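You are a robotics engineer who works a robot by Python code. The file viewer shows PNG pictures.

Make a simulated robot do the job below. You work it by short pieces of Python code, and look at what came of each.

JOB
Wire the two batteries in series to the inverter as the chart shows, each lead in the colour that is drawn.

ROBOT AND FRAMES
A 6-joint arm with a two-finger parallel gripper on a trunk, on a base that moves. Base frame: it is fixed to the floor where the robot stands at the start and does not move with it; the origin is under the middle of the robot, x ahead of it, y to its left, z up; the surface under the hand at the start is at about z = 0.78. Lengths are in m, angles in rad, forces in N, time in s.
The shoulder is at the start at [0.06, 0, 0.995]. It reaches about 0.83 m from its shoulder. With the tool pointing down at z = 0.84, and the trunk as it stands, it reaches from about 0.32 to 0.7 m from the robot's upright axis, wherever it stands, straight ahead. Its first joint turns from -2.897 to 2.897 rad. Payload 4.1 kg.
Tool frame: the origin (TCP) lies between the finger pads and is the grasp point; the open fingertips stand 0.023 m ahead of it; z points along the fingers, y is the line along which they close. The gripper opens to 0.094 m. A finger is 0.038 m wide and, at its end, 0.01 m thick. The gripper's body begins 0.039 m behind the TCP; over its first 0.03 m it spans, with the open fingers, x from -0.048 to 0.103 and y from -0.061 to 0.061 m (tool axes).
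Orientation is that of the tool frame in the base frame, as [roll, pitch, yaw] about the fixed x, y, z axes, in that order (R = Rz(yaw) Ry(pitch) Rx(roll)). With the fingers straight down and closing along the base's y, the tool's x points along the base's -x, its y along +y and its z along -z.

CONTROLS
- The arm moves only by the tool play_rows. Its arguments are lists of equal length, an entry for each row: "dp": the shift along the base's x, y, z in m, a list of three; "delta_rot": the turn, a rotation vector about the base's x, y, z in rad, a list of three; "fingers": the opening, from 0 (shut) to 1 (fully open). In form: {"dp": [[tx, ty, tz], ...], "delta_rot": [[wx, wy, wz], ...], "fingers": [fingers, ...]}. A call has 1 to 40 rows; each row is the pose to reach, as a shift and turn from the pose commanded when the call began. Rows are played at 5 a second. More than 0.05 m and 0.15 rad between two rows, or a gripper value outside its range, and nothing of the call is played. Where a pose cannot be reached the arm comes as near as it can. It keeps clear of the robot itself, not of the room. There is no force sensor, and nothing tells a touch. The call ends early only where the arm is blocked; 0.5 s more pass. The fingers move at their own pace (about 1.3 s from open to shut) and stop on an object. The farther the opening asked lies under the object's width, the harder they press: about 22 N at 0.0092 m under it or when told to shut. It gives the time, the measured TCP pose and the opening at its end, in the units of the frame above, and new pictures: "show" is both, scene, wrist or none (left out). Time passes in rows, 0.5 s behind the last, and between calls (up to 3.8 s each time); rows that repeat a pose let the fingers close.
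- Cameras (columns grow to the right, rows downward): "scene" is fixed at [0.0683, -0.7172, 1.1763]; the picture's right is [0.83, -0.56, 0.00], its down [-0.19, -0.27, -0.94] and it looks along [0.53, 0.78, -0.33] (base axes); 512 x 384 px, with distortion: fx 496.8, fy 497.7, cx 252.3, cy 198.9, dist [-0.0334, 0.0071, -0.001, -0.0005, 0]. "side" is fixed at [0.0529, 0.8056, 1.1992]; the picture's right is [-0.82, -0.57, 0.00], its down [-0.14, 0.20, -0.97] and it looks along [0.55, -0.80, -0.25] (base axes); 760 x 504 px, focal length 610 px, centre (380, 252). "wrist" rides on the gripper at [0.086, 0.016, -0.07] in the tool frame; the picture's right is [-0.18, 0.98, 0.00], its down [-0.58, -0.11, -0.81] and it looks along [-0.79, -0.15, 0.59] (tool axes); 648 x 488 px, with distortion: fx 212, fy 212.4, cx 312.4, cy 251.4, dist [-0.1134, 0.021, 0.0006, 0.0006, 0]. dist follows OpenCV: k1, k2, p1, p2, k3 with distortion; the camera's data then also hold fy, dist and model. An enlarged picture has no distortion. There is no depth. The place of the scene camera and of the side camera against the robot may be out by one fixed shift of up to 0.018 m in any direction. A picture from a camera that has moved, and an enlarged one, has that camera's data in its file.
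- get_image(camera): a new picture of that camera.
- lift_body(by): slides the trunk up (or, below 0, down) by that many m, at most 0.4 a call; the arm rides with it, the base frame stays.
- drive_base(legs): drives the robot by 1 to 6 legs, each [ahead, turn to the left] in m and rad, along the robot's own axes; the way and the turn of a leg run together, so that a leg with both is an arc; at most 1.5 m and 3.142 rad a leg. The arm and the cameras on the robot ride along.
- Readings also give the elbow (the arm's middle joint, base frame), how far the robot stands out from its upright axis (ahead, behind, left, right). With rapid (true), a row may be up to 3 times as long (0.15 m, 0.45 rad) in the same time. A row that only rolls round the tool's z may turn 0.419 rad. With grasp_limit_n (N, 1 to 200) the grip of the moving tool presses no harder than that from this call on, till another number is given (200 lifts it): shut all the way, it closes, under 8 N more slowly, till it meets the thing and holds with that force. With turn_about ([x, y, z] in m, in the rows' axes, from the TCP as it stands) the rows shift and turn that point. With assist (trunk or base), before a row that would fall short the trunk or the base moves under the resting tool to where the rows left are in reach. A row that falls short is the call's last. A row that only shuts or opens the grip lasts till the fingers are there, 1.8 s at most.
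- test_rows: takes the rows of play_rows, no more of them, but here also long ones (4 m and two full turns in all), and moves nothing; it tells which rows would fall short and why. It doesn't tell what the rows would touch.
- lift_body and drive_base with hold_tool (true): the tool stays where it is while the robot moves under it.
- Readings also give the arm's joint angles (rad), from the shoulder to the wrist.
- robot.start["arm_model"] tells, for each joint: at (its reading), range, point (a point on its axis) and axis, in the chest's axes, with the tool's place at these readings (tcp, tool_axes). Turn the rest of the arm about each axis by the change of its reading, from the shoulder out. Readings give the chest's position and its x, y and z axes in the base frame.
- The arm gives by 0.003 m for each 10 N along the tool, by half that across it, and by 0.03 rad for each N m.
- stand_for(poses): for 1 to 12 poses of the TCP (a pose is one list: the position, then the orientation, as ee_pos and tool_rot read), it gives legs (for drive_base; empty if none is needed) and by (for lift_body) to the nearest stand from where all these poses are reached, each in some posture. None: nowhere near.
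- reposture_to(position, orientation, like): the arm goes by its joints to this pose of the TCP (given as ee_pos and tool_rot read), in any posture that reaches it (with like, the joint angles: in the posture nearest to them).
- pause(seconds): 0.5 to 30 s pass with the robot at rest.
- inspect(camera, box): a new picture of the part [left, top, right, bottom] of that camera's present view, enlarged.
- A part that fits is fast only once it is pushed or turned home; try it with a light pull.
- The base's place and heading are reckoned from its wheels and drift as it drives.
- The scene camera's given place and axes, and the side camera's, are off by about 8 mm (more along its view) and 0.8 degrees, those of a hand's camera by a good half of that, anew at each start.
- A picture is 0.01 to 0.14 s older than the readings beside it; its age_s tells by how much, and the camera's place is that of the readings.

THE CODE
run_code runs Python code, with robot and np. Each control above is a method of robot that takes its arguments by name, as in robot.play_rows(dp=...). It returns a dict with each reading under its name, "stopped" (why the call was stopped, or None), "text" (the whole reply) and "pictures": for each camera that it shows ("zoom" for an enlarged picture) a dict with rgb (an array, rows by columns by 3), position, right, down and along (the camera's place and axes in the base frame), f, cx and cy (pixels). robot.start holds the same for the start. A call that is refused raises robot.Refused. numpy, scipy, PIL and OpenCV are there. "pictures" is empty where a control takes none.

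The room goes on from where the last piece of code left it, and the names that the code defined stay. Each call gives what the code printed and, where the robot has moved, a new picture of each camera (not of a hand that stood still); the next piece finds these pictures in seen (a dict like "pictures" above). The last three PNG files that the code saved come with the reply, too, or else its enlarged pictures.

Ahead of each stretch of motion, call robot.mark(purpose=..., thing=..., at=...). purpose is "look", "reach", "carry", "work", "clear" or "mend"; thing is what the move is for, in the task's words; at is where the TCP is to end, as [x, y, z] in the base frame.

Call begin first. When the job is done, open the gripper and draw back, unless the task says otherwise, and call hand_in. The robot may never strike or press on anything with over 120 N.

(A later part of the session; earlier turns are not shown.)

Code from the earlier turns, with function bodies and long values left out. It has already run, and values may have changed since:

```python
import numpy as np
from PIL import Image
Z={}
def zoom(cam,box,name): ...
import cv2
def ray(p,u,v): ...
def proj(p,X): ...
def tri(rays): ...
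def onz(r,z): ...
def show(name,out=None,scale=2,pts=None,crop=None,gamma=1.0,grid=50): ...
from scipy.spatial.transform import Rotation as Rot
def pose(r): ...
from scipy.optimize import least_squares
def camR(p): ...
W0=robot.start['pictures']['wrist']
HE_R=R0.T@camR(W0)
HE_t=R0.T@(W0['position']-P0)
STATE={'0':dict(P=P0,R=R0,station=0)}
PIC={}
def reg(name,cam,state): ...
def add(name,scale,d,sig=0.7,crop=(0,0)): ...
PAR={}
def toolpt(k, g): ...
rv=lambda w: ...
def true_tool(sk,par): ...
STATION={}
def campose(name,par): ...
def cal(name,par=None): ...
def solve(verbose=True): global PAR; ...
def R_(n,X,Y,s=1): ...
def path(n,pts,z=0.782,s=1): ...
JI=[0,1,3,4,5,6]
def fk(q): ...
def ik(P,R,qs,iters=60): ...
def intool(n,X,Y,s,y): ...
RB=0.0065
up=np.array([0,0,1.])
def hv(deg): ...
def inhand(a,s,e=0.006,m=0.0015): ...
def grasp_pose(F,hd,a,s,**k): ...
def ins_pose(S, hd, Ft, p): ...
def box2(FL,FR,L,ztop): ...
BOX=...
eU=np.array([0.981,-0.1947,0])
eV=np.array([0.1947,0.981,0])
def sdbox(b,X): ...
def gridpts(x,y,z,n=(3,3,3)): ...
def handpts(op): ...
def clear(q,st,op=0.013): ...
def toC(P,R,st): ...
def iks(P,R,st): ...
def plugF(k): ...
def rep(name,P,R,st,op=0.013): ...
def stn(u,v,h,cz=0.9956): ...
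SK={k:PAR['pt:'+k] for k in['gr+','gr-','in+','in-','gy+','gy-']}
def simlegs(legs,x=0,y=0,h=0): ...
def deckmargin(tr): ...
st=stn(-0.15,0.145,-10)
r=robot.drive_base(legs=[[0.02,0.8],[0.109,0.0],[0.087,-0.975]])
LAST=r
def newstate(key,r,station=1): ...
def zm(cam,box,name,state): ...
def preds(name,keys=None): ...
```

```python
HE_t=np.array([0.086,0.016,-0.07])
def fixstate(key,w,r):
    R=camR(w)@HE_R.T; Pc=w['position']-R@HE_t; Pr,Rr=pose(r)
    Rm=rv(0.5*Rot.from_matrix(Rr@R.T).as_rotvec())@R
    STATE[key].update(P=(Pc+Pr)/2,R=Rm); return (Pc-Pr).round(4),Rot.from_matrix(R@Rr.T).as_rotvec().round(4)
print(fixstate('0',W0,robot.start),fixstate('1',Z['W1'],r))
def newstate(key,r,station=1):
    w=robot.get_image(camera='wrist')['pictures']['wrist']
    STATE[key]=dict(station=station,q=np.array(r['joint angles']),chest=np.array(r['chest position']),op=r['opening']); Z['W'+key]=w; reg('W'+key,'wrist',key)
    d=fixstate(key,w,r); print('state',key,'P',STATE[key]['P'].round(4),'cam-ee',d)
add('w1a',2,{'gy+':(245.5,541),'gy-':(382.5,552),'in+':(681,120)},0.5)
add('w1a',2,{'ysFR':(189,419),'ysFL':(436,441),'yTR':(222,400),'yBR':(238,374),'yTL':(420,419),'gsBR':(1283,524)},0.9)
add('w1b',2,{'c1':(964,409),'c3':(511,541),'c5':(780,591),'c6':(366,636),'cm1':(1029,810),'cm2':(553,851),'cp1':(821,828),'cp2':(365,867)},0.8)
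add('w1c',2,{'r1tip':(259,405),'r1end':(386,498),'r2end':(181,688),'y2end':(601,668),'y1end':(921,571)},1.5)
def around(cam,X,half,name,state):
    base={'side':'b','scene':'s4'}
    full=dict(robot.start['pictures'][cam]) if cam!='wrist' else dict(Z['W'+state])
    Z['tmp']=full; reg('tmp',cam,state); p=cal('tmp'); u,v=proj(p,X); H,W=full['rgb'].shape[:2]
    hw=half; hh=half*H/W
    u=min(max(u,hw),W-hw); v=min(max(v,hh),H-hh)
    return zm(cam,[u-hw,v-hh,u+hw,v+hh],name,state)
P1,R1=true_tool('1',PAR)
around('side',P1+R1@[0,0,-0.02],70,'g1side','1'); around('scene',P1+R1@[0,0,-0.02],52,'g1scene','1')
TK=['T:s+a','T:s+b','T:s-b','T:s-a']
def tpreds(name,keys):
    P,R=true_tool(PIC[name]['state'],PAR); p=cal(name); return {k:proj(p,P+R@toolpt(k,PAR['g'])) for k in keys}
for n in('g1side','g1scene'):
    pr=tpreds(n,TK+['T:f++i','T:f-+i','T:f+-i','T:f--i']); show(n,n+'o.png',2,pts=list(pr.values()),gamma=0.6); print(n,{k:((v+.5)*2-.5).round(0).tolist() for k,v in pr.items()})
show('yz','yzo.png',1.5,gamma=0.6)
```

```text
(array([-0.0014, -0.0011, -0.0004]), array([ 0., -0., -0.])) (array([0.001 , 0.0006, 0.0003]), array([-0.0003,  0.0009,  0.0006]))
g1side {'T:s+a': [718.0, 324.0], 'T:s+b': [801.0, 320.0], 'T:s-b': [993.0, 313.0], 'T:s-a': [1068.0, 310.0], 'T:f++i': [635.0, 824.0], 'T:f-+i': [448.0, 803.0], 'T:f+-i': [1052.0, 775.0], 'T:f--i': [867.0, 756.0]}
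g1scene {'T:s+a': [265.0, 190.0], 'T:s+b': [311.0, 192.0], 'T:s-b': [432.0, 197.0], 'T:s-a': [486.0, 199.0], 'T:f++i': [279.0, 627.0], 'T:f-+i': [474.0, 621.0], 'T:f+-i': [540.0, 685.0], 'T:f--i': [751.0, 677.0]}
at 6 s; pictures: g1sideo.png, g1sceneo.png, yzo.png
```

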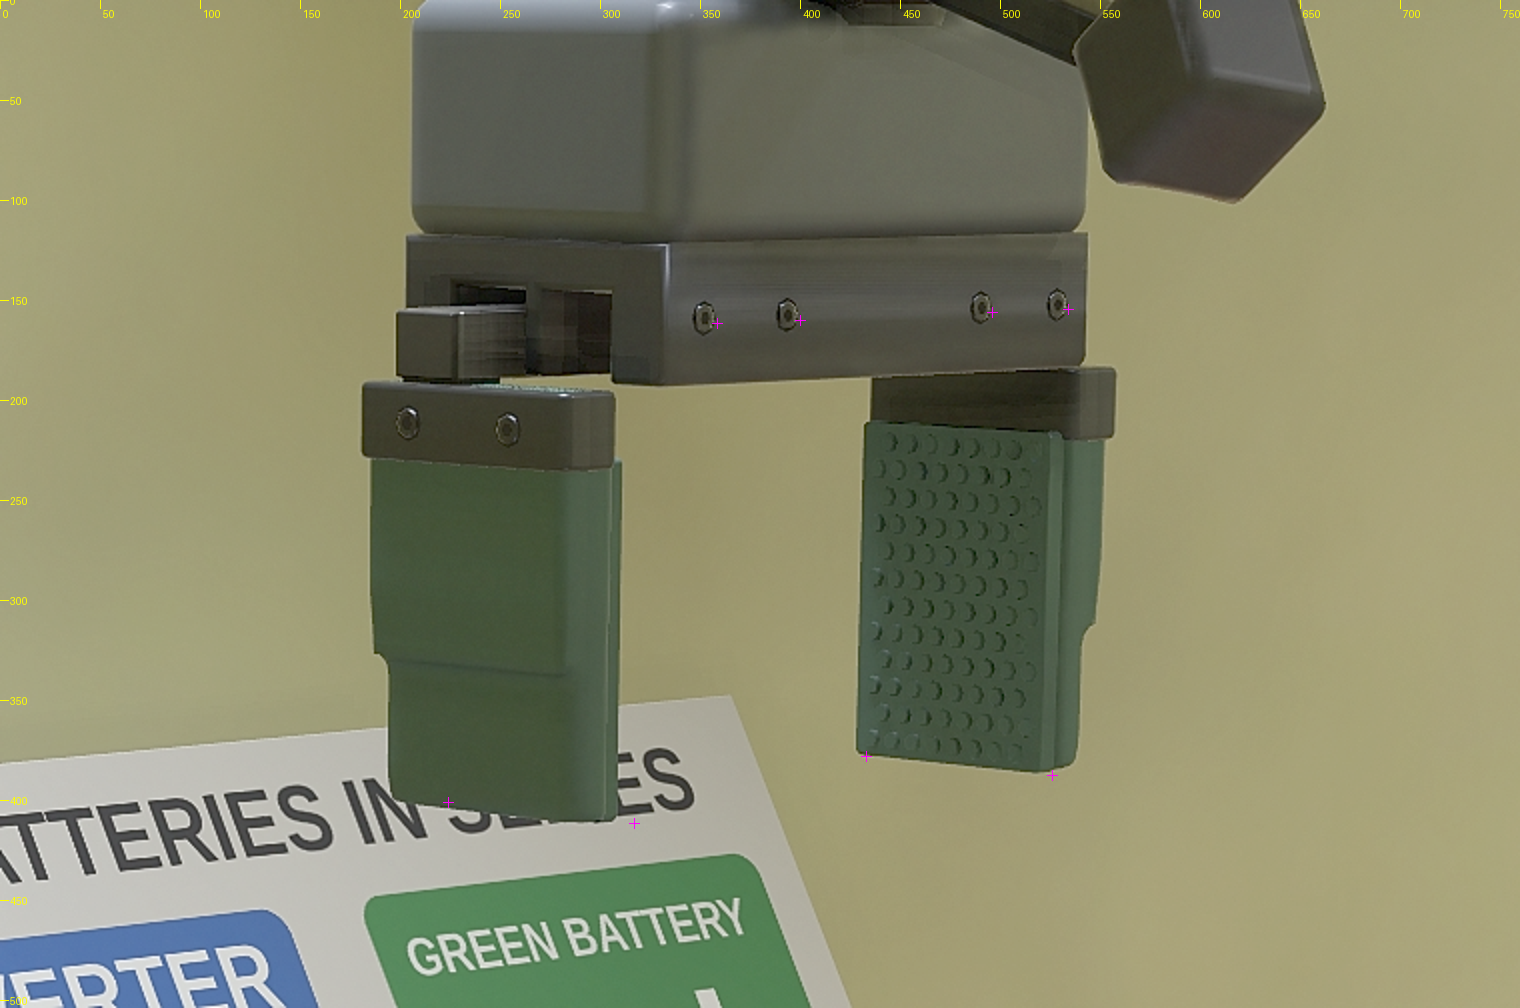

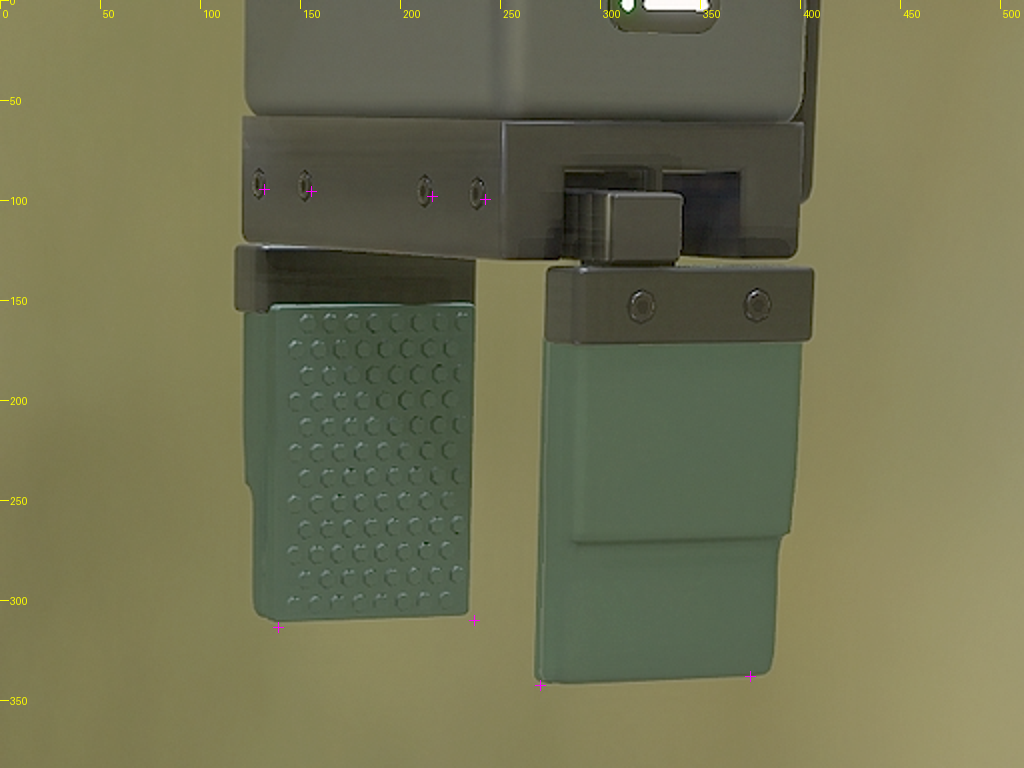

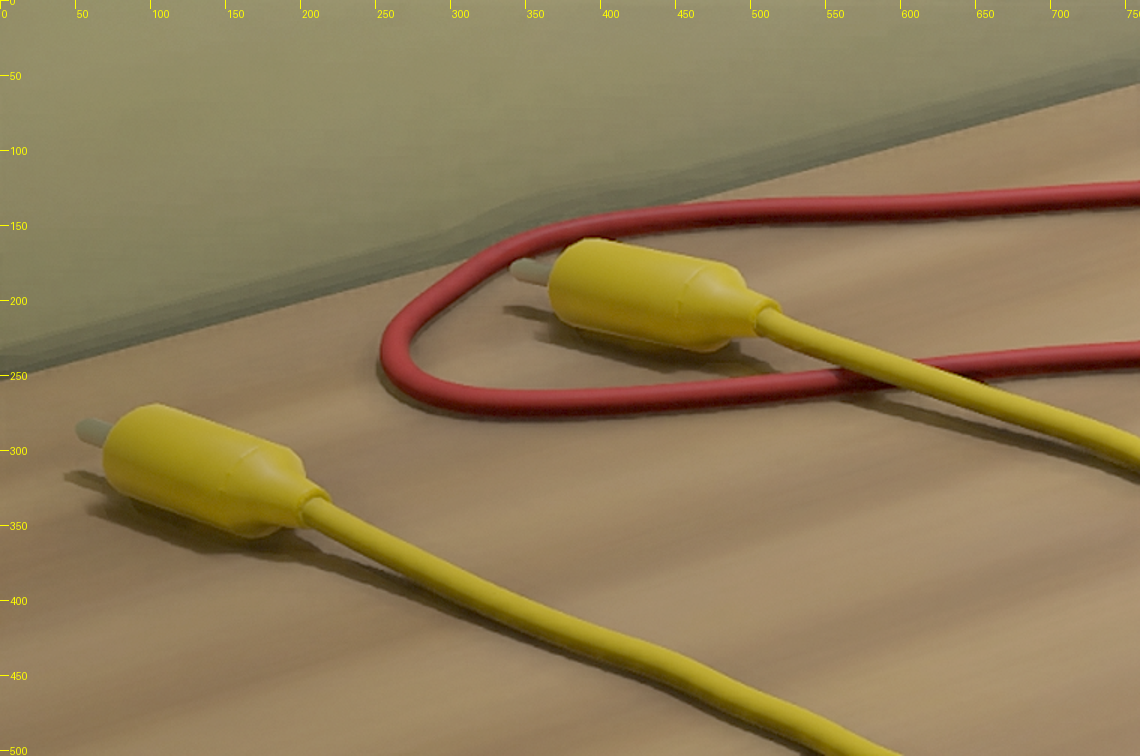

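```python
add('g1side',2,{'T:s+a':(705,318),'T:s+b':(788,314.5),'T:s-b':(981.5,307),'T:s-a':(1057.5,304)},0.6)
add('g1scene',2,{'T:s+a':(258.5,184),'T:s+b':(304.5,185.5),'T:s-b':(424,190.5),'T:s-a':(477,193)},0.6)
add('g1side',2,{'T:f++i':(618,821),'T:f--i':(857,754),'T:f+-i':(1041,773)},2)
add('g1scene',2,{'T:f++i':(274,622),'T:f-+i':(469,614),'T:f+-i':(535,683)},2)
PAR['wrist'][:3]+=np.array([0.00136,-0.0011,0.0004])
SD=solve()
from scipy.ndimage import map_coordinates,gaussian_filter
RP=0.0019;LP=0.014;LB=0.028
def silh(p,F,d,rb=RB):
    # returns 3D outline points with outward 3D normals and tags
    v=F-p['position']; v/=np.linalg.norm(v); n=np.cross(d,v); n/=np.linalg.norm(n); m=np.cross(n,d)  # m: away from camera
    out=[]
    for sg in(1,-1):
        for s in np.linspace(-0.026,-0.002,13): out.append((F+d*s+sg*n*rb,d,sg*n,'b'))
        for s in np.linspace(0.002,0.011,7): out.append((F+d*s+sg*n*RP,d,sg*n,'p'))
        for s in np.linspace(-0.0375,-0.0325,3): out.append((F+d*s+sg*n*(0.0028+(s+0.039)/0.008*0.0011),d,sg*n,'t'))
    sg=1 if d@v<0 else -1   # face seen -> far rim is the outline
    for a in np.radians([-65,-55,-45,-35,35,45,55,65]):
        rr=n*np.sin(a)+sg*m*np.cos(a); out.append((F+rr*(rb-0.0002),n*np.cos(a)-sg*m*np.sin(a),d,'f'))
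    w=np.cross(v,n); w*=np.sign(w@d)
    for a in np.radians([-40,-20,0,20,40]):
        rr=w*np.cos(a)+n*np.sin(a); out.append((F+d*(LP-RP)+rr*RP,n*np.cos(a)-w*np.sin(a),rr,'e'))
    return out
def rayhit(o,X,lo,hi):
    d=X-o; 
    with np.errstate(divide='ignore',invalid='ignore'):
        t1=(np.array(lo)-o)/d;t2=(np.array(hi)-o)/d
    a=np.minimum(t1,t2).max();b=np.maximum(t1,t2).min(); return a<b and a<1 and b>0
def occl(name,X,F,d,tag):
    p=cal(name); o=p['position']; sk=PIC[name]['state']; P,R=true_tool(sk,PAR); h=STATE[sk].get('op',0.094)/2
    ot=R.T@(o-P);Xt=R.T@(X-P);g=0.0006
    for lo,hi in[((-.019-g,h-g,0),(.019+g,h+.01+g,.023+g)),((-.019-g,-h-.01-g,0),(.019+g,-h+g,.023+g)),((-.021,h-g,-.039),(.021,h+.016,0.001)),((-.021,-h-.016,-.039),(.021,-h+g,0.001)),((-.028,-.052,-.093),(.028,.052,-.039))]:
        if rayhit(ot,Xt,lo,hi): return True
    if tag in'pe':
        for t in np.linspace(0,0.04,41):
            Y=X+(o-X)/np.linalg.norm(o-X)*t-F; s=Y@d
            if -LB<s<0.0005 and np.linalg.norm(Y-s*d)<RB+0.0005: return True
    return False
def fitplug(names,F,d,zfix=None,win=(0.0025,0.0015,0.0008,0.0006),out='fit',tags='bpfet',prior=(0.003,0.08),gamma=0.6,sc=1):
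    F=np.array(F,float);d=np.array(d,float);d/=np.linalg.norm(d);F0=F.copy();d0=d.copy()
    cams={n:cal(n) for n in names}; ims={n:np.stack([gaussian_filter((Z[n]['rgb'][...,c]/255.)**0.6,1.0) for c in range(3)]) for n in names}
    for w in win:
        M=[]
        for n in names:
            p=cams[n]; H,W=p['rgb'].shape[:2]
            for i,(X,tg,nr,tag) in enumerate(silh(p,F,d)):
                if tag not in tags or occl(n,X,F,d,tag): continue
                uv=proj(p,X); t2=proj(p,X+tg*1e-4)-uv; n2=np.array([t2[1],-t2[0]]); n2/=np.linalg.norm(n2)+1e-12
                ppm=p['f']/((X-p['position'])@p['along']); ww=min(w,0.0013) if tag=='p' else w
                ts=np.arange(-ww*ppm,ww*ppm+.01,0.25); S=uv[None]+ts[:,None]*n2
                if S.min()<2 or S[:,0].max()>W-3 or S[:,1].max()>H-3: continue
                f=lambda S: np.stack([map_coordinates(ims[n][c],[S[:,1],S[:,0]],order=1) for c in range(3)])
                g=np.linalg.norm(f(S+n2*.7)-f(S-n2*.7),axis=0); j=np.argmax(g*np.exp(-0.5*(ts/(ww*ppm))**2))
                if g[j]<0.015 or j==0 or j==len(ts)-1: continue
                M.append((n,i,S[j],n2,ppm))
        e1=np.cross(d0,[0.3,0.5,0.8]);e1/=np.linalg.norm(e1);e2=np.cross(d0,e1)
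        def un(x): dd=d0+x[3]*e1+x[4]*e2; return x[:3],dd/np.linalg.norm(dd)
        def res(x):
            f_,d_=un(x); S={n:silh(cams[n],f_,d_) for n in names}
            r=[(proj(cams[n],S[n][i][0])-uv)@n2/ppm/0.00025 for n,i,uv,n2,ppm in M]
            r+=list((f_-F0)/prior[0])+list(x[3:]/prior[1])
            if zfix is not None: r+=[(f_[2]-zfix)/0.0001]*3
            return np.array(r)
        s=least_squares(res,np.r_[F,d@e1/(d@d0),d@e2/(d@d0)],loss='soft_l1',x_scale=[.001]*3+[.03]*2); F,d=un(s.x)
    rr=res(s.x)[:len(M)]*0.25
    print('F',F.round(4),'d',d.round(3),'hd %.1f'%np.degrees(np.arctan2(d[1],d[0])),{n:(sum(m[0]==n for m in M),round(float(np.median(np.abs([r for r,m in zip(rr,M) if m[0]==n] or [0]))),2)) for n in names})
    tiles=[]
    for n in names:
        p=cams[n]; pts=np.array([proj(p,X) for X,tg,nr,tag in silh(p,F,d)]); vis=[not occl(n,X,F,d,tag) for X,tg,nr,tag in silh(p,F,d)]
        c=(pts.max(0)+pts.min(0))/2; h=max(pts.max(0)-pts.min(0))*0.62*sc; k=500/(2*h)
        A=np.array([[k,0,250-k*c[0]],[0,k,250-k*c[1]]]); im=cv2.warpAffine((255*(p['rgb']/255.)**gamma).astype(np.uint8),A,(500,500),flags=cv2.INTER_CUBIC)
        for q,vv in zip(pts,vis): cv2.circle(im,tuple(int(round(z*16)) for z in A@np.r_[q,1]),24,(255,0,255) if vv else (0,200,255),-1,cv2.LINE_AA,4)
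        tiles.append(im)
    Image.fromarray(np.hstack(tiles)).save(out+'.png'); return F,d
PL={}
for k in('y2','y1'):
    F,hd=plugF(k); PL[k]=fitplug(['yz','yz2','w1c'],F,hv(hd),out='fit'+k)
F,hd=plugF('k1'); PL['k1']=fitplug(['kz','s2','kw'],F,hv(hd),out='fitk1')
```

```text
rms 0.55 its 4
  out s4 yTR [0.6 2.3]
  out w1 gBL [-3.8 -1.2]
  out w1 yBL [0.7 2.3]
shift [-0.0012  0.0051 -0.0119] sd [4.5 4.3 4.4]
scene [ 0.0024  0.002  -0.0064 -0.0195  0.002  -0.0184] sd [4.5 5.9 4.3 0.7 2.2 2.1]
side [-0.0034  0.0019 -0.0021 -0.0053  0.0046 -0.0003] sd [4.6 6.2 4.4 0.7 2.2 2.2]
wrist [-0.0027  0.0012  0.0028  0.0013 -0.0083  0.0059] sd [0.6 0.2 0.7 1.1 2.4 1.7]
g [ 0.0265 -0.0488  0.0397  0.0218  0.019   0.0482  0.0565  0.0229] sd [0.4 0.6 0.3 0.2 0.2 0.4 0.7 0.4]
st:1 [ 0.      0.      0.0002  0.0001 -0.0001 -0.0001] sd [0.4 0.4 0.3 1.  1.1 1.5]
base:1 [ 0.0003  0.0034 -0.0035] sd [1.1 1.  2.2]
st:0 [ 0.     -0.     -0.0002  0.0001 -0.0003  0.0002] sd [0.4 0.4 0.3 0.9 1.1 1.4]
pt:gr+ [0.5402 0.2023 0.8726] sd [1.1 1.7 1.3]
pt:gr- [0.5467 0.2401 0.8727] sd [1.2 2.  1.3]
pt:gy+ [ 0.5595 -0.1102  0.8727] sd [1.  0.6 1.3]
pt:gy- [ 0.5757 -0.0757  0.8727] sd [1.1 0.6 1.3]
pt:in+ [0.5324 0.019  0.8485] sd [1.  0.8 1.4]
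pt:in- [0.5182 0.0738 0.8485] sd [0.9 1.1 1.4]
pt:k1end [ 0.3765 -0.169   0.7841] sd [1.  1.1 1.9]
pt:k1tip [ 0.3896 -0.1174  0.784 ] sd [1.  1.  1.9]
pt:k2end [ 0.4444 -0.186   0.7843] sd [1.  1.2 1.9]
pt:k2tip [ 0.4581 -0.1348  0.7842] sd [1.  1.1 1.9]
pt:r1end [0.8304 0.1908 0.7854] sd [2.7 2.  2.1]
pt:r1tip [0.7904 0.1561 0.784 ] sd [2.4 1.8 2. ]
pt:r2end [0.8793 0.1474 0.7857] sd [2.9 1.9 2.1]
pt:r2tip [0.8453 0.1078 0.7847] sd [2.8 1.9 2.1]
pt:y1end [0.9097 0.3357 0.7846] sd [3.1 2.7 2.1]
pt:y1tip [0.9602 0.3387 0.7843] sd [3.6 2.9 2.3]
pt:y2end [0.9149 0.262  0.7862] sd [3.1 2.4 2.1]
pt:y2tip [0.966  0.2688 0.7838] sd [3.6 2.6 2.3]
zt [0.7788] sd [1.8]
zb [0.8727] sd [1.3]
zi [0.8485] sd [1.4]
zs [0.8602] sd [1.3]
zl1 [0.8401] sd [1.4]
zl2 [0.81] sd [1.6]
zl3 [0.828] sd [1.5]
zl4 [0.7978] sd [1.7]
zc1 [0.8747] sd [1.4]
zc2 [0.8952] sd [1.3]
zc3 [0.9163] sd [1.3]
zc4 [0.9773] sd [1.1]
zc5 [0.9772] sd [1.1]
F [0.9511 0.2671 0.7846] d [ 0.989  0.144 -0.036] hd 8.3 {'yz': (50, 0.07), 'yz2': (49, 0.06), 'w1c': (47, 0.14)}
F [0.9462 0.3378 0.7846] d [0.998 0.063 0.001] hd 3.6 {'yz': (49, 0.06), 'yz2': (52, 0.07), 'w1c': (51, 0.05)}
F [ 0.3861 -0.1318  0.784 ] d [ 0.247  0.969 -0.001] hd 75.7 {'kz': (54, 0.06), 's2': (47, 0.07), 'kw': (53, 0.13)}
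at 6 s; pictures: fity2.png, fity1.png, fitk1.png
```

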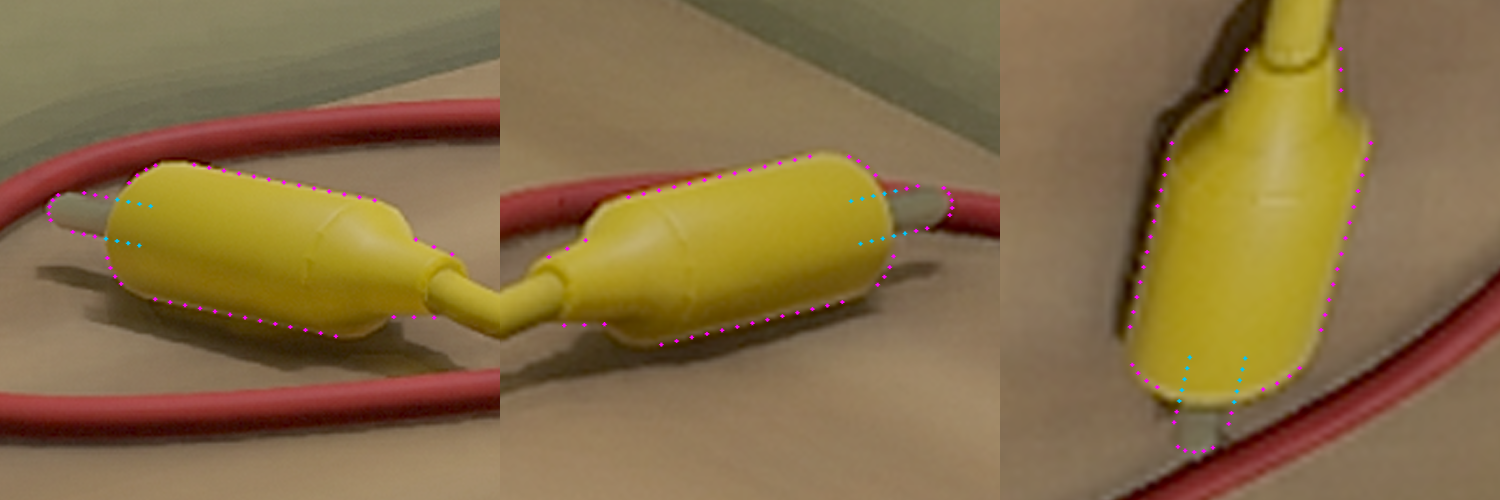

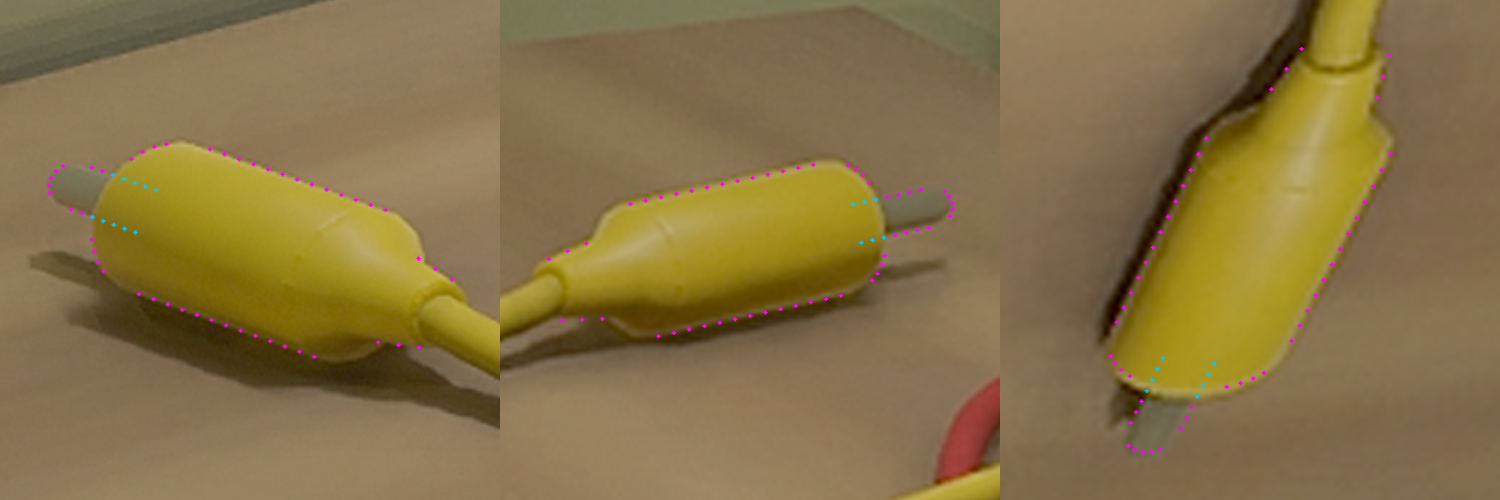

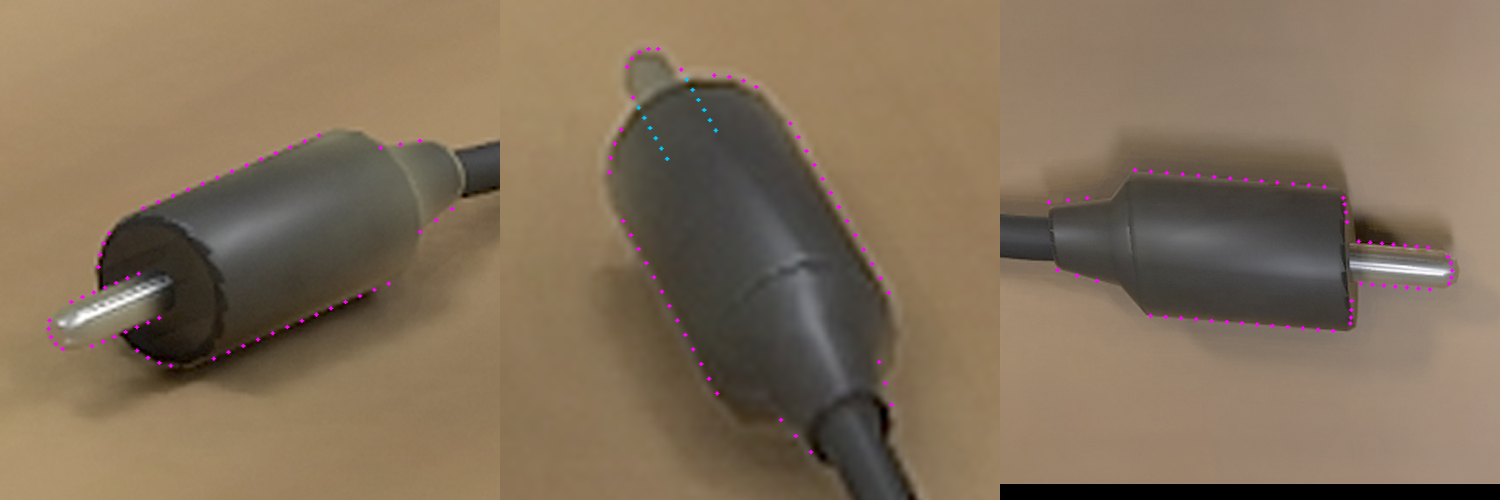

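```python
from scipy.interpolate import PchipInterpolator,CubicSpline
ZT=0.778; BOX['table']=(eU*(0.359+0.285)+eV*0.145+up*(ZT-0.016),)+BOX['table'][1:]
CUR=dict(station=1)
def w2r(P,R):
    e=PAR['base:%d'%CUR['station']]; c=np.array([*STATION[CUR['station']],0]); Rz=rv([0,0,-e[2]]); return c+Rz@(P-c-np.array([e[0],e[1],0])),Rz@R
def r2w(P,R):
    e=PAR['base:%d'%CUR['station']]; c=np.array([*STATION[CUR['station']],0]); Rz=rv([0,0,e[2]]); return c+Rz@(P-c)+np.array([e[0],e[1],0]),Rz@R
def wst(r=None):
    r=r or LAST; ax=np.array(r['chest axes']); c,Rb=r2w(np.array(r['chest position']),rv([0,0,np.arctan2(ax[1][0],ax[0][0])])); return (c[0],c[1],np.arctan2(Rb[1,0],Rb[0,0]),c[2])
CMD=[STATE['1']['P'].copy(),STATE['1']['R'].copy()]
def cur(): return r2w(*CMD)
def fkw(q,st):
    p,r,_,_=fk(q); Rb=rv([0,0,st[2]]); return Rb@p+np.array([st[0],st[1],st[3]]),Rb@r
def ikw(P,R,q,st=None):
    q,e=ik(*toC(P,R,st or wst()),q,200)
    if e>2e-4: print('IK miss',round(e,4))
    return q
def resample(Ps,Rs,vp=0.04,vr=0.13,ease=(3,4),nmin=1):
    ds=[max(np.linalg.norm(Ps[i+1]-Ps[i])/vp,np.linalg.norm(Rot.from_matrix(Rs[i+1]@Rs[i].T).as_rotvec())/vr)+1e-9 for i in range(len(Ps)-1)]
    s=np.r_[0,np.cumsum(ds)]; n=nmin
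    while True:
        w=np.array([min(1,(i+1)/(ease[0]+1),(n-i)/(ease[1]+1)) for i in range(n)])
        if w.sum()>=s[-1]: break
        n+=1
    ss=np.cumsum(w)/w.sum()*s[-1]; out=[]
    for x in ss:
        i=min(np.searchsorted(s,x,'right')-1,len(ds)-1); f=(x-s[i])/ds[i]
        out.append((Ps[i]+(Ps[i+1]-Ps[i])*f,rv(f*Rot.from_matrix(Rs[i+1]@Rs[i].T).as_rotvec())@Rs[i]))
    return out
def jpath(qs,goal,ts=None,**k):
    st=wst(); ts=np.linspace(0,1,len(qs)) if ts is None else ts; f=CubicSpline(ts,np.array(qs),bc_type='natural') if len(qs)>2 else (lambda t:qs[0]+(qs[1]-qs[0])*t)
    T=np.linspace(0,1,200); PR=[fkw(f(t),st) for t in T]; P0_,R0_=cur()
    e0=P0_-PR[0][0];w0=Rot.from_matrix(R0_@PR[0][1].T).as_rotvec(); e1=goal[0]-PR[-1][0];w1=Rot.from_matrix(goal[1]@PR[-1][1].T).as_rotvec()
    return resample([p+e0*(1-t)+e1*t for (p,r),t in zip(PR,T)],[rv(w0*(1-t)+w1*t)@r for (p,r),t in zip(PR,T)],**k)
def cpath(way,pt=np.zeros(3),ts=None,start=None,**k):
    # way: list of (P,R); the tool point pt follows a spline
    from scipy.spatial.transform import RotationSpline
    way=[start or cur()]+list(way); X=np.array([P+R@pt for P,R in way]); Rr=Rot.from_matrix(np.array([R for P,R in way]))
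    if ts is None:
        d=[np.linalg.norm(X[i+1]-X[i])+0.1*(Rr[i+1]*Rr[i].inv()).magnitude()+1e-6 for i in range(len(X)-1)]; ts=np.r_[0,np.cumsum(d)]/sum(d)
    T=np.linspace(0,1,200); f=PchipInterpolator(ts,X)
    from scipy.spatial.transform import Slerp
    Rs=Slerp(ts,Rr)(np.clip(T,ts[0],ts[-1])).as_matrix()
    return resample([f(t)-R@pt for t,R in zip(T,Rs)],list(Rs),**k)
def torows(poses,fing):
    dp=[];dr=[]
    for P,R in poses:
        P,R=w2r(P,R); dp.append((P-CMD[0]).round(5).tolist()); dr.append(Rot.from_matrix(R@CMD[1].T).as_rotvec().round(5).tolist())
    if np.isscalar(fing): fing=[fing]*len(poses)
    return dict(dp=dp,delta_rot=dr,fingers=[float(np.clip(f,0,1)) for f in fing])
def check(poses,op=0.03,every=3,test=True):
    st=wst(); q=np.array(LAST['joint angles']); prev=cur()
    for i,(P,R) in enumerate(poses):
        for f in(0.25,0.5,0.75,1):
            q,e=ik(*toC(prev[0]+(P-prev[0])*f,rv(f*Rot.from_matrix(R@prev[1].T).as_rotvec())@prev[1],st),q,100)
        prev=(P,R)
        if i%every==0 or i==len(poses)-1 or e>3e-4: print(i,P.round(3),q[JI].round(2),'MISS %.4f'%e if e>3e-4 else '',clear(q,st,op)[:2])
    if test: print(robot.test_rows(**torows(poses[:40],0.5))['text'])
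    return q
ERR=[]
def play(poses,fing,**k):
    global LAST
    if np.isscalar(fing): fing=[fing]*len(poses)
    for i in range(0,len(poses),40):
        rows=torows(poses[i:i+40],fing[i:i+40]); r=robot.play_rows(**rows,**k); LAST=r
        if r['stopped']: print('STOPPED',r['text']); CMD[0],CMD[1]=pose(r); return r
        CMD[0]=CMD[0]+np.array(rows['dp'][-1]); CMD[1]=rv(rows['delta_rot'][-1])@CMD[1]
    Pm,Rm=pose(r); ERR.append(Pm-CMD[0])
    print('t',r['t'],'meas-cmd mm',((Pm-CMD[0])*1000).round(1),'mrad',(1000*Rot.from_matrix(Rm@CMD[1].T).as_rotvec()).round(0),'open',r['opening'],'q',np.array(r['joint angles'])[JI].round(2),'chest',r['chest position'])
    return r
st=wst();print(np.round(st,4))
A_T=34
F,d=PL['y2'];hd=np.degrees(np.arctan2(d[1],d[0]))
Pg,Rg=grasp_pose(F,hd,A_T,1)
Ppre=Pg+up*0.04-hv(hd)*0.012
qs=np.array(LAST['joint angles'])
qpre=ikw(Ppre,Rg,[-0.43,1.0,0,1.24,-1.9,0.15,-1.2]);print(qpre.round(2))
qmid=ikw(Pg+up*0.17-hv(hd)*0.07,Rg,[-0.43,0.7,0,1.24,-0.4,0.3,-2.6]);print(qmid.round(2))
path1=jpath([qs,qpre],(Ppre,Rg)); print(len(path1)); check(path1)
```

```text
[0.1748 0.1091 0.1721 0.997 ]
[-0.05  0.94  0.    1.39 -2.76  0.18 -0.33]
[-0.06  0.54  0.    1.66 -2.03  0.08 -1.06]
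31
0 [ 0.585 -0.055  1.094] [ 0.62  0.06  1.73 -0.03  1.35 -0.28]  [(0.1986, 'fing', 'grey'), (0.2146, 'cam', 'sh')]
3 [ 0.623 -0.075  1.079] [ 0.53  0.15  1.67 -0.28  1.25 -0.25]  [(0.178, 'fing', 'grey'), (0.204, 'fing', 'chart')]
6 [ 0.678 -0.086  1.07 ] [ 0.42  0.27  1.62 -0.61  1.13 -0.24]  [(0.1487, 'fing', 'chart'), (0.1635, 'body', 'chart')]
9 [ 0.736 -0.078  1.066] [ 0.32  0.37  1.58 -0.92  1.01 -0.25]  [(0.0965, 'fing', 'chart'), (0.118, 'body', 'chart')]
12 [ 0.793 -0.049  1.059] [ 0.24  0.45  1.56 -1.21  0.89 -0.27]  [(0.0482, 'fing', 'chart'), (0.0794, 'body', 'chart')]
15 [ 0.843 -0.002  1.044] [ 0.17  0.53  1.55 -1.5   0.76 -0.29]  [(0.0072, 'fing', 'chart'), (0.0688, 'body', 'chart')]
18 [0.882 0.057 1.017] [ 0.11  0.62  1.53 -1.78  0.63 -0.3 ]  [(0.025, 'fing', 'chart'), (0.0466, 'fing', 'wall')]
21 [0.908 0.122 0.978] [ 0.06  0.7   1.51 -2.07  0.5  -0.32]  [(0.0346, 'fing', 'wall'), (0.0761, 'cam', 'chart')]
24 [0.918 0.187 0.927] [ 0.01  0.8   1.47 -2.36  0.36 -0.33]  [(0.0405, 'fing', 'wall'), (0.0804, 'cam', 'wall')]
27 [0.914 0.241 0.872] [-0.03  0.9   1.42 -2.63  0.23 -0.34]  [(0.0506, 'fing', 'wall'), (0.0643, 'fing', 'table')]
30 [0.908 0.261 0.847] [-0.05  0.94  1.39 -2.76  0.18 -0.33]  [(0.0406, 'fing', 'table'), (0.0574, 'body', 'table')]
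would fall short: row 27 (row 27: the arm is stretched; short by 0.02 m and 4.451 rad; another posture of the arm reaches the last pose; with assist the robot looks for a place from which the rows are in reach)
at 6 s; pictures: scene, wrist, side
```

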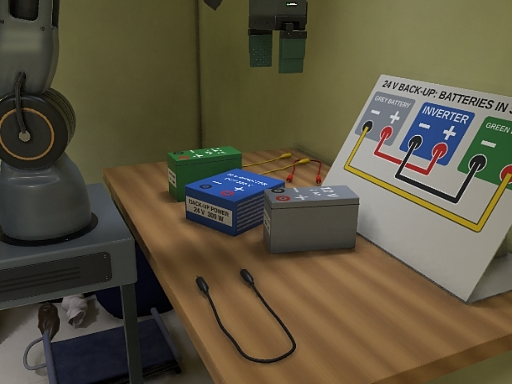

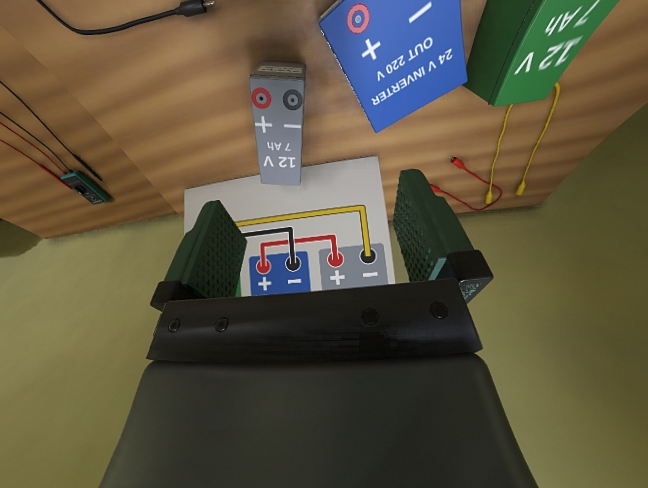

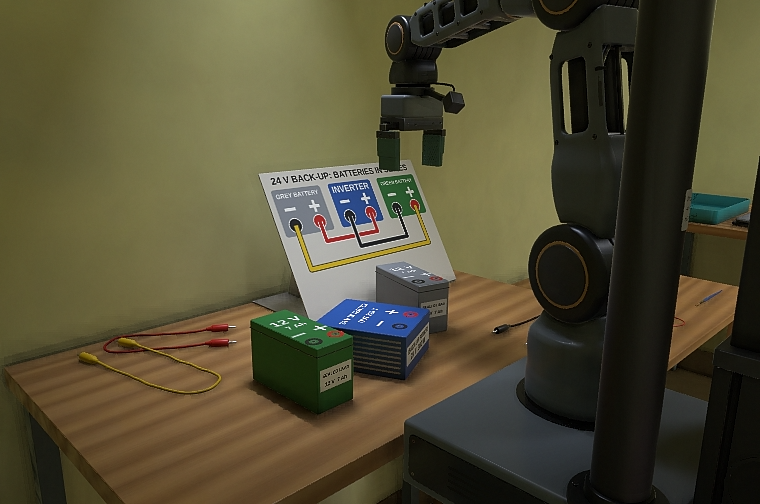

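```python
def wst(r=None):
    r=r or LAST; ax=np.array(r['chest axes']); c,Rb=r2w(np.array(r['chest position']),rv([0,0,np.arctan2(ax[0][1],ax[0][0])])); return (c[0],c[1],np.arctan2(Rb[1,0],Rb[0,0]),c[2])
st=wst();print(np.round(st,4),fkw(qs,st)[0].round(4),cur()[0].round(4))
qpre=ikw(Ppre,Rg,[-0.43,1.0,0,1.24,-1.9,0.15,-1.2]);print(qpre.round(2))
qg=ikw(Pg,Rg,qpre);print(qg.round(2))
qmid=np.array([-0.22,0.42,0,1.62,-0.75,0.85,-1.1])
path1=jpath([qs,qmid,qpre],(Ppre,Rg)); print(len(path1)); check(path1,op=0.06)
```

```text
[ 0.1748  0.1091 -0.1791  0.997 ] [ 0.5808 -0.0537  1.0994] [ 0.5806 -0.0528  1.0966]
[-0.44  0.95  0.    1.36 -2.56  0.18 -0.51]
[-0.44  1.08  0.    1.26 -2.63  0.19 -0.44]
31
0 [ 0.584 -0.052  1.095] [ 0.22  0.02  1.76 -0.01  1.35 -0.25]  [(0.1991, 'fing', 'grey'), (0.2213, 'cam', 'sh')]
3 [ 0.61  -0.044  1.08 ] [ 0.15  0.08  1.75 -0.08  1.28 -0.43]  [(0.1861, 'fing', 'grey'), (0.2043, 'fing', 'inv')]
6 [ 0.646 -0.029  1.06 ] [ 0.05  0.15  1.72 -0.19  1.19 -0.66]  [(0.1662, 'fing', 'chart'), (0.1692, 'fing', 'grey')]
9 [ 0.684 -0.012  1.04 ] [-0.05  0.23  1.7  -0.32  1.09 -0.86]  [(0.1234, 'fing', 'chart'), (0.1502, 'body', 'chart')]
12 [0.725 0.007 1.022] [-0.14  0.32  1.66 -0.5   0.98 -1.01]  [(0.0821, 'fing', 'chart'), (0.1158, 'body', 'chart')]
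15 [0.773 0.029 1.007] [-0.22  0.42  1.62 -0.74  0.85 -1.09]  [(0.0461, 'fing', 'chart'), (0.0927, 'body', 'chart')]
18 [0.826 0.06  0.993] [-0.29  0.53  1.57 -1.07  0.71 -1.08]  [(0.0373, 'fing', 'chart'), (0.0873, 'fing', 'wall')]
21 [0.876 0.109 0.973] [-0.34  0.65  1.52 -1.46  0.56 -0.97]  [(0.0523, 'fing', 'wall'), (0.0634, 'fing', 'chart')]
24 [0.909 0.175 0.936] [-0.39  0.78  1.45 -1.91  0.4  -0.8 ]  [(0.043, 'fing', 'wall'), (0.0812, 'cam', 'wall')]
27 [0.914 0.238 0.878] [-0.42  0.9   1.39 -2.36  0.24 -0.6 ]  [(0.0465, 'fing', 'wall'), (0.0698, 'fing', 'table')]
30 [0.908 0.261 0.847] [-0.44  0.95  1.36 -2.56  0.18 -0.51]  [(0.0406, 'fing', 'table'), (0.0526, 'fing', 'wall')]
would fall short: row 27 (row 27: the arm is stretched; short by 0.023 m and 4.538 rad; another posture of the arm reaches the last pose; with assist the robot looks for a place from which the rows are in reach)
at 6 s; pictures: scene, wrist, side
```

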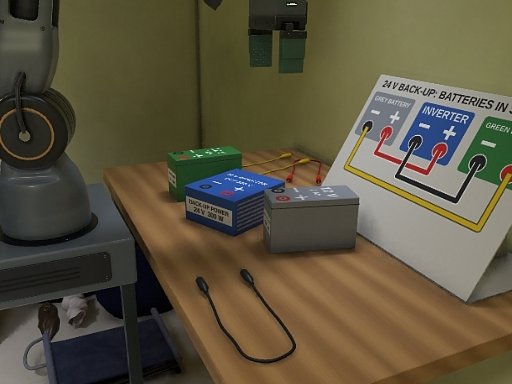

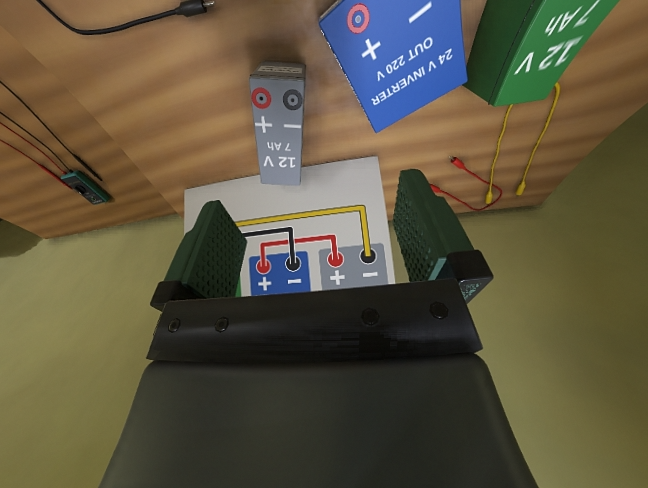

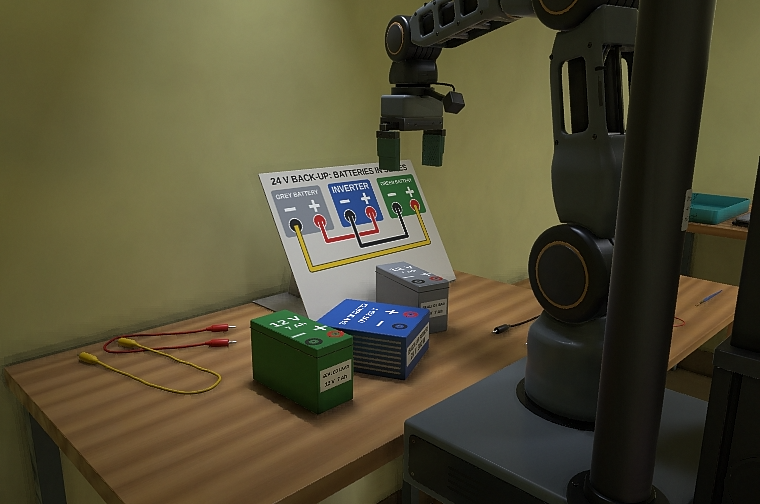

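```python
def torows(poses,fing):
    dp=[];dr=[];pw=np.zeros(3)
    for P,R in poses:
        P,R=w2r(P,R); dp.append((P-CMD[0]).round(5).tolist()); w=Rot.from_matrix(R@CMD[1].T).as_rotvec(); a=np.linalg.norm(w)
        if a>1e-6:
            w2=w/a*(a-2*np.pi)
            if np.linalg.norm(w2-pw)<np.linalg.norm(w-pw): w=w2
        pw=w; dr.append(w.round(5).tolist())
    if np.isscalar(fing): fing=[fing]*len(poses)
    return dict(dp=dp,delta_rot=dr,fingers=[float(np.clip(f,0,1)) for f in fing])
qmid=np.array([-0.30,0.42,0,1.64,-0.6,0.82,-1.3])
path1=jpath([qs,qmid,qpre],(Ppre,Rg),vr=0.105); print(len(path1)); check(path1,op=0.06)
rows=torows(path1,0.5); print(np.linalg.norm(np.diff(rows['delta_rot'],axis=0),axis=1).round(3))
print(robot.test_rows(**torows(path1[:36]+[path1[-1],(Pg+up*0.02,Rg),(Pg,Rg)],0.5))['text'])
```

```text
38
0 [ 0.583 -0.051  1.095] [ 0.22  0.02  1.76 -0.    1.35 -0.25]  [(0.1994, 'fing', 'grey'), (0.2212, 'cam', 'sh')]
3 [ 0.605 -0.038  1.083] [ 0.16  0.06  1.76 -0.03  1.3  -0.41]  [(0.1884, 'fing', 'grey'), (0.2097, 'fing', 'inv')]
6 [ 0.632 -0.017  1.067] [ 0.07  0.11  1.74 -0.07  1.23 -0.61]  [(0.176, 'fing', 'grey'), (0.1847, 'fing', 'chart')]
9 [0.659 0.006 1.051] [-0.01  0.17  1.73 -0.13  1.15 -0.81]  [(0.1529, 'fing', 'chart'), (0.1715, 'fing', 'grey')]
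12 [0.686 0.03  1.033] [-0.1   0.22  1.71 -0.2   1.07 -0.99]  [(0.1243, 'fing', 'chart'), (0.152, 'body', 'chart')]
15 [0.713 0.053 1.016] [-0.18  0.29  1.69 -0.3   0.99 -1.14]  [(0.1027, 'fing', 'chart'), (0.1358, 'fing', 'inv')]
18 [0.744 0.075 1.   ] [-0.25  0.36  1.67 -0.45  0.9  -1.25]  [(0.0813, 'fing', 'chart'), (0.1207, 'body', 'chart')]
21 [0.779 0.095 0.985] [-0.32  0.44  1.63 -0.66  0.79 -1.3 ]  [(0.0845, 'fing', 'chart'), (0.1242, 'cam', 'chart')]
24 [0.821 0.117 0.973] [-0.37  0.54  1.59 -0.96  0.68 -1.26]  [(0.0723, 'fing', 'chart'), (0.1035, 'fing', 'wall')]
27 [0.863 0.147 0.959] [-0.4   0.64  1.54 -1.32  0.55 -1.13]  [(0.0734, 'fing', 'wall'), (0.0985, 'fing', 'chart')]
30 [0.896 0.189 0.935] [-0.42  0.75  1.47 -1.75  0.42 -0.94]  [(0.0576, 'fing', 'wall'), (0.0909, 'cam', 'wall')]
33 [0.911 0.236 0.889] [-0.43  0.87  1.41 -2.23  0.27 -0.69]  [(0.0509, 'fing', 'wall'), (0.0767, 'cam', 'wall')]
36 [0.909 0.259 0.852] [-0.44  0.95  1.37 -2.52  0.19 -0.53]  [(0.045, 'fing', 'table'), (0.052, 'fing', 'wall')]
37 [0.908 0.261 0.847] [-0.44  0.95  1.36 -2.56  0.18 -0.51]  [(0.0406, 'fing', 'table'), (0.0526, 'fing', 'wall')]
every row is in reach
[0.052 0.077 0.103 0.103 0.103 0.103 0.103 0.103 0.103 0.103 0.103 0.103
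 0.103 0.103 0.103 0.104 0.104 0.104 0.105 0.105 0.106 0.107 0.108 0.109
 0.109 0.11  0.11  0.109 0.108 0.108 0.107 0.107 0.108 0.088 0.068 0.046
 0.023]
every row is in reach
at 6 s; pictures: scene, wrist, side
```

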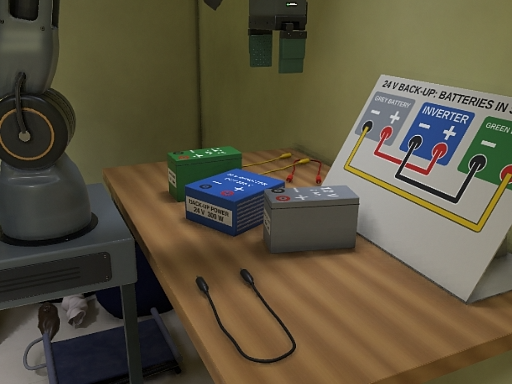

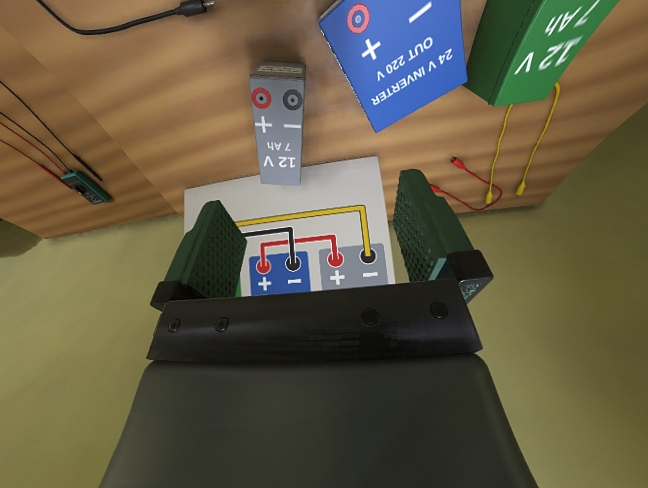

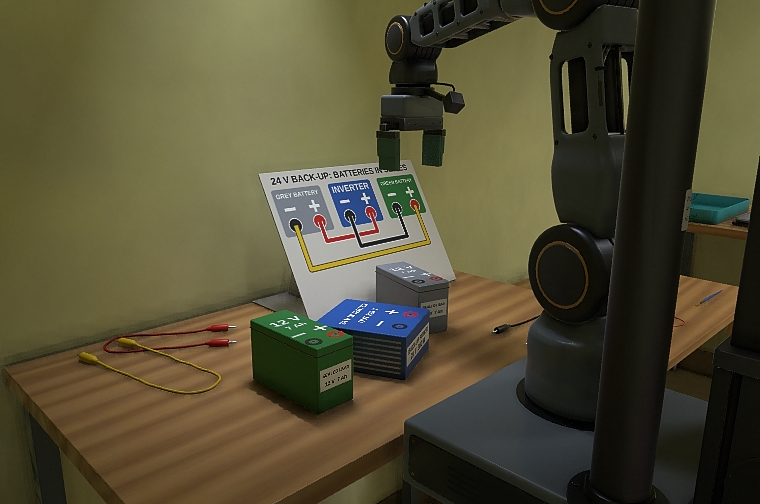

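```python
Ppre=Pg+up*0.025-hv(hd)*0.004
qpre=ikw(Ppre,Rg,qpre)
path1=jpath([qs,qmid,qpre],(Ppre,Rg),vr=0.115)
robot.mark(purpose='reach',thing='yellow lead, first plug',at=Pg.round(3).tolist())
fing=list(np.interp(np.arange(len(path1)),[0,len(path1)-10],[1,0.32]))
r=play(path1,fing)
newstate('2',r)
def views(key,X,hs=(50,36,70),tag=''):
    ns=[]
    for cam,h in zip(('side','scene','wrist'),hs):
        if h: around(cam,X,h,cam+key+tag,key); ns.append(cam+key+tag)
    return ns
def tile(ns,out,pts=None,sc=1.3,gamma=0.65):
    ims=[]
    for n in ns:
        show(n,'tmp.png',sc*504/Z[n]['rgb'].shape[0],pts=pts(n) if pts else None,gamma=gamma); ims.append(np.array(Image.open('tmp.png'))[:int(504*sc)-1])
    Image.fromarray(np.hstack(ims)).save(out)
def fingpts(n):
    sk=PIC[n]['state'];P,R=true_tool(sk,PAR);h=STATE[sk]['op']/2;p=cal(n)
    return [proj(p,P+R@np.array([sx*.019,sy*y,.023])) for sx in(1,-1) for sy in(1,-1) for y in(h+0.001,h+.01)]+[proj(p,P+R@toolpt(k,PAR['g'])) for k in TK]
ns=views('2',Ppre+Rg@[0,0,-0.005],hs=(65,48,110))
for n in ns: show(n,n+'o.png',2,pts=fingpts(n),gamma=0.6); print(n,(np.array(fingpts(n))*2+.5).round(0).tolist())
```

```text
t 13.2 meas-cmd mm [ 0.6 -1.   1.3] mrad [-6. -1. -1.] open 0.0301 q [-0.44  1.    1.31 -2.55  0.18 -0.52] chest [0.1745, 0.1058, 0.997]
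state 2 P [0.9158 0.2603 0.8334] cam-ee (array([-0.0004,  0.0002, -0.0004]), array([ 0.0035,  0.0007, -0.0014]))
side2 [[685.0, 422.0], [735.0, 403.0], [502.0, 491.0], [448.0, 511.0], [812.0, 651.0], [861.0, 631.0], [632.0, 727.0], [580.0, 749.0], [1067.0, 123.0], [970.0, 157.0], [722.0, 245.0], [614.0, 283.0]]
scene2 [[654.0, 370.0], [682.0, 376.0], [557.0, 347.0], [530.0, 341.0], [593.0, 507.0], [620.0, 514.0], [496.0, 482.0], [470.0, 475.0], [589.0, 234.0], [532.0, 222.0], [398.0, 194.0], [345.0, 182.0]]
wrist2 [[796.0, 81.0], [899.0, 64.0], [448.0, 138.0], [356.0, 153.0], [831.0, 365.0], [911.0, 355.0], [557.0, 400.0], [484.0, 409.0], [1409.0, 834.0], [996.0, 860.0], [145.0, 912.0], [-154.0, 931.0]]
at 13 s; pictures: scene, wrist, side, side2o.png, scene2o.png, wrist2o.png
```

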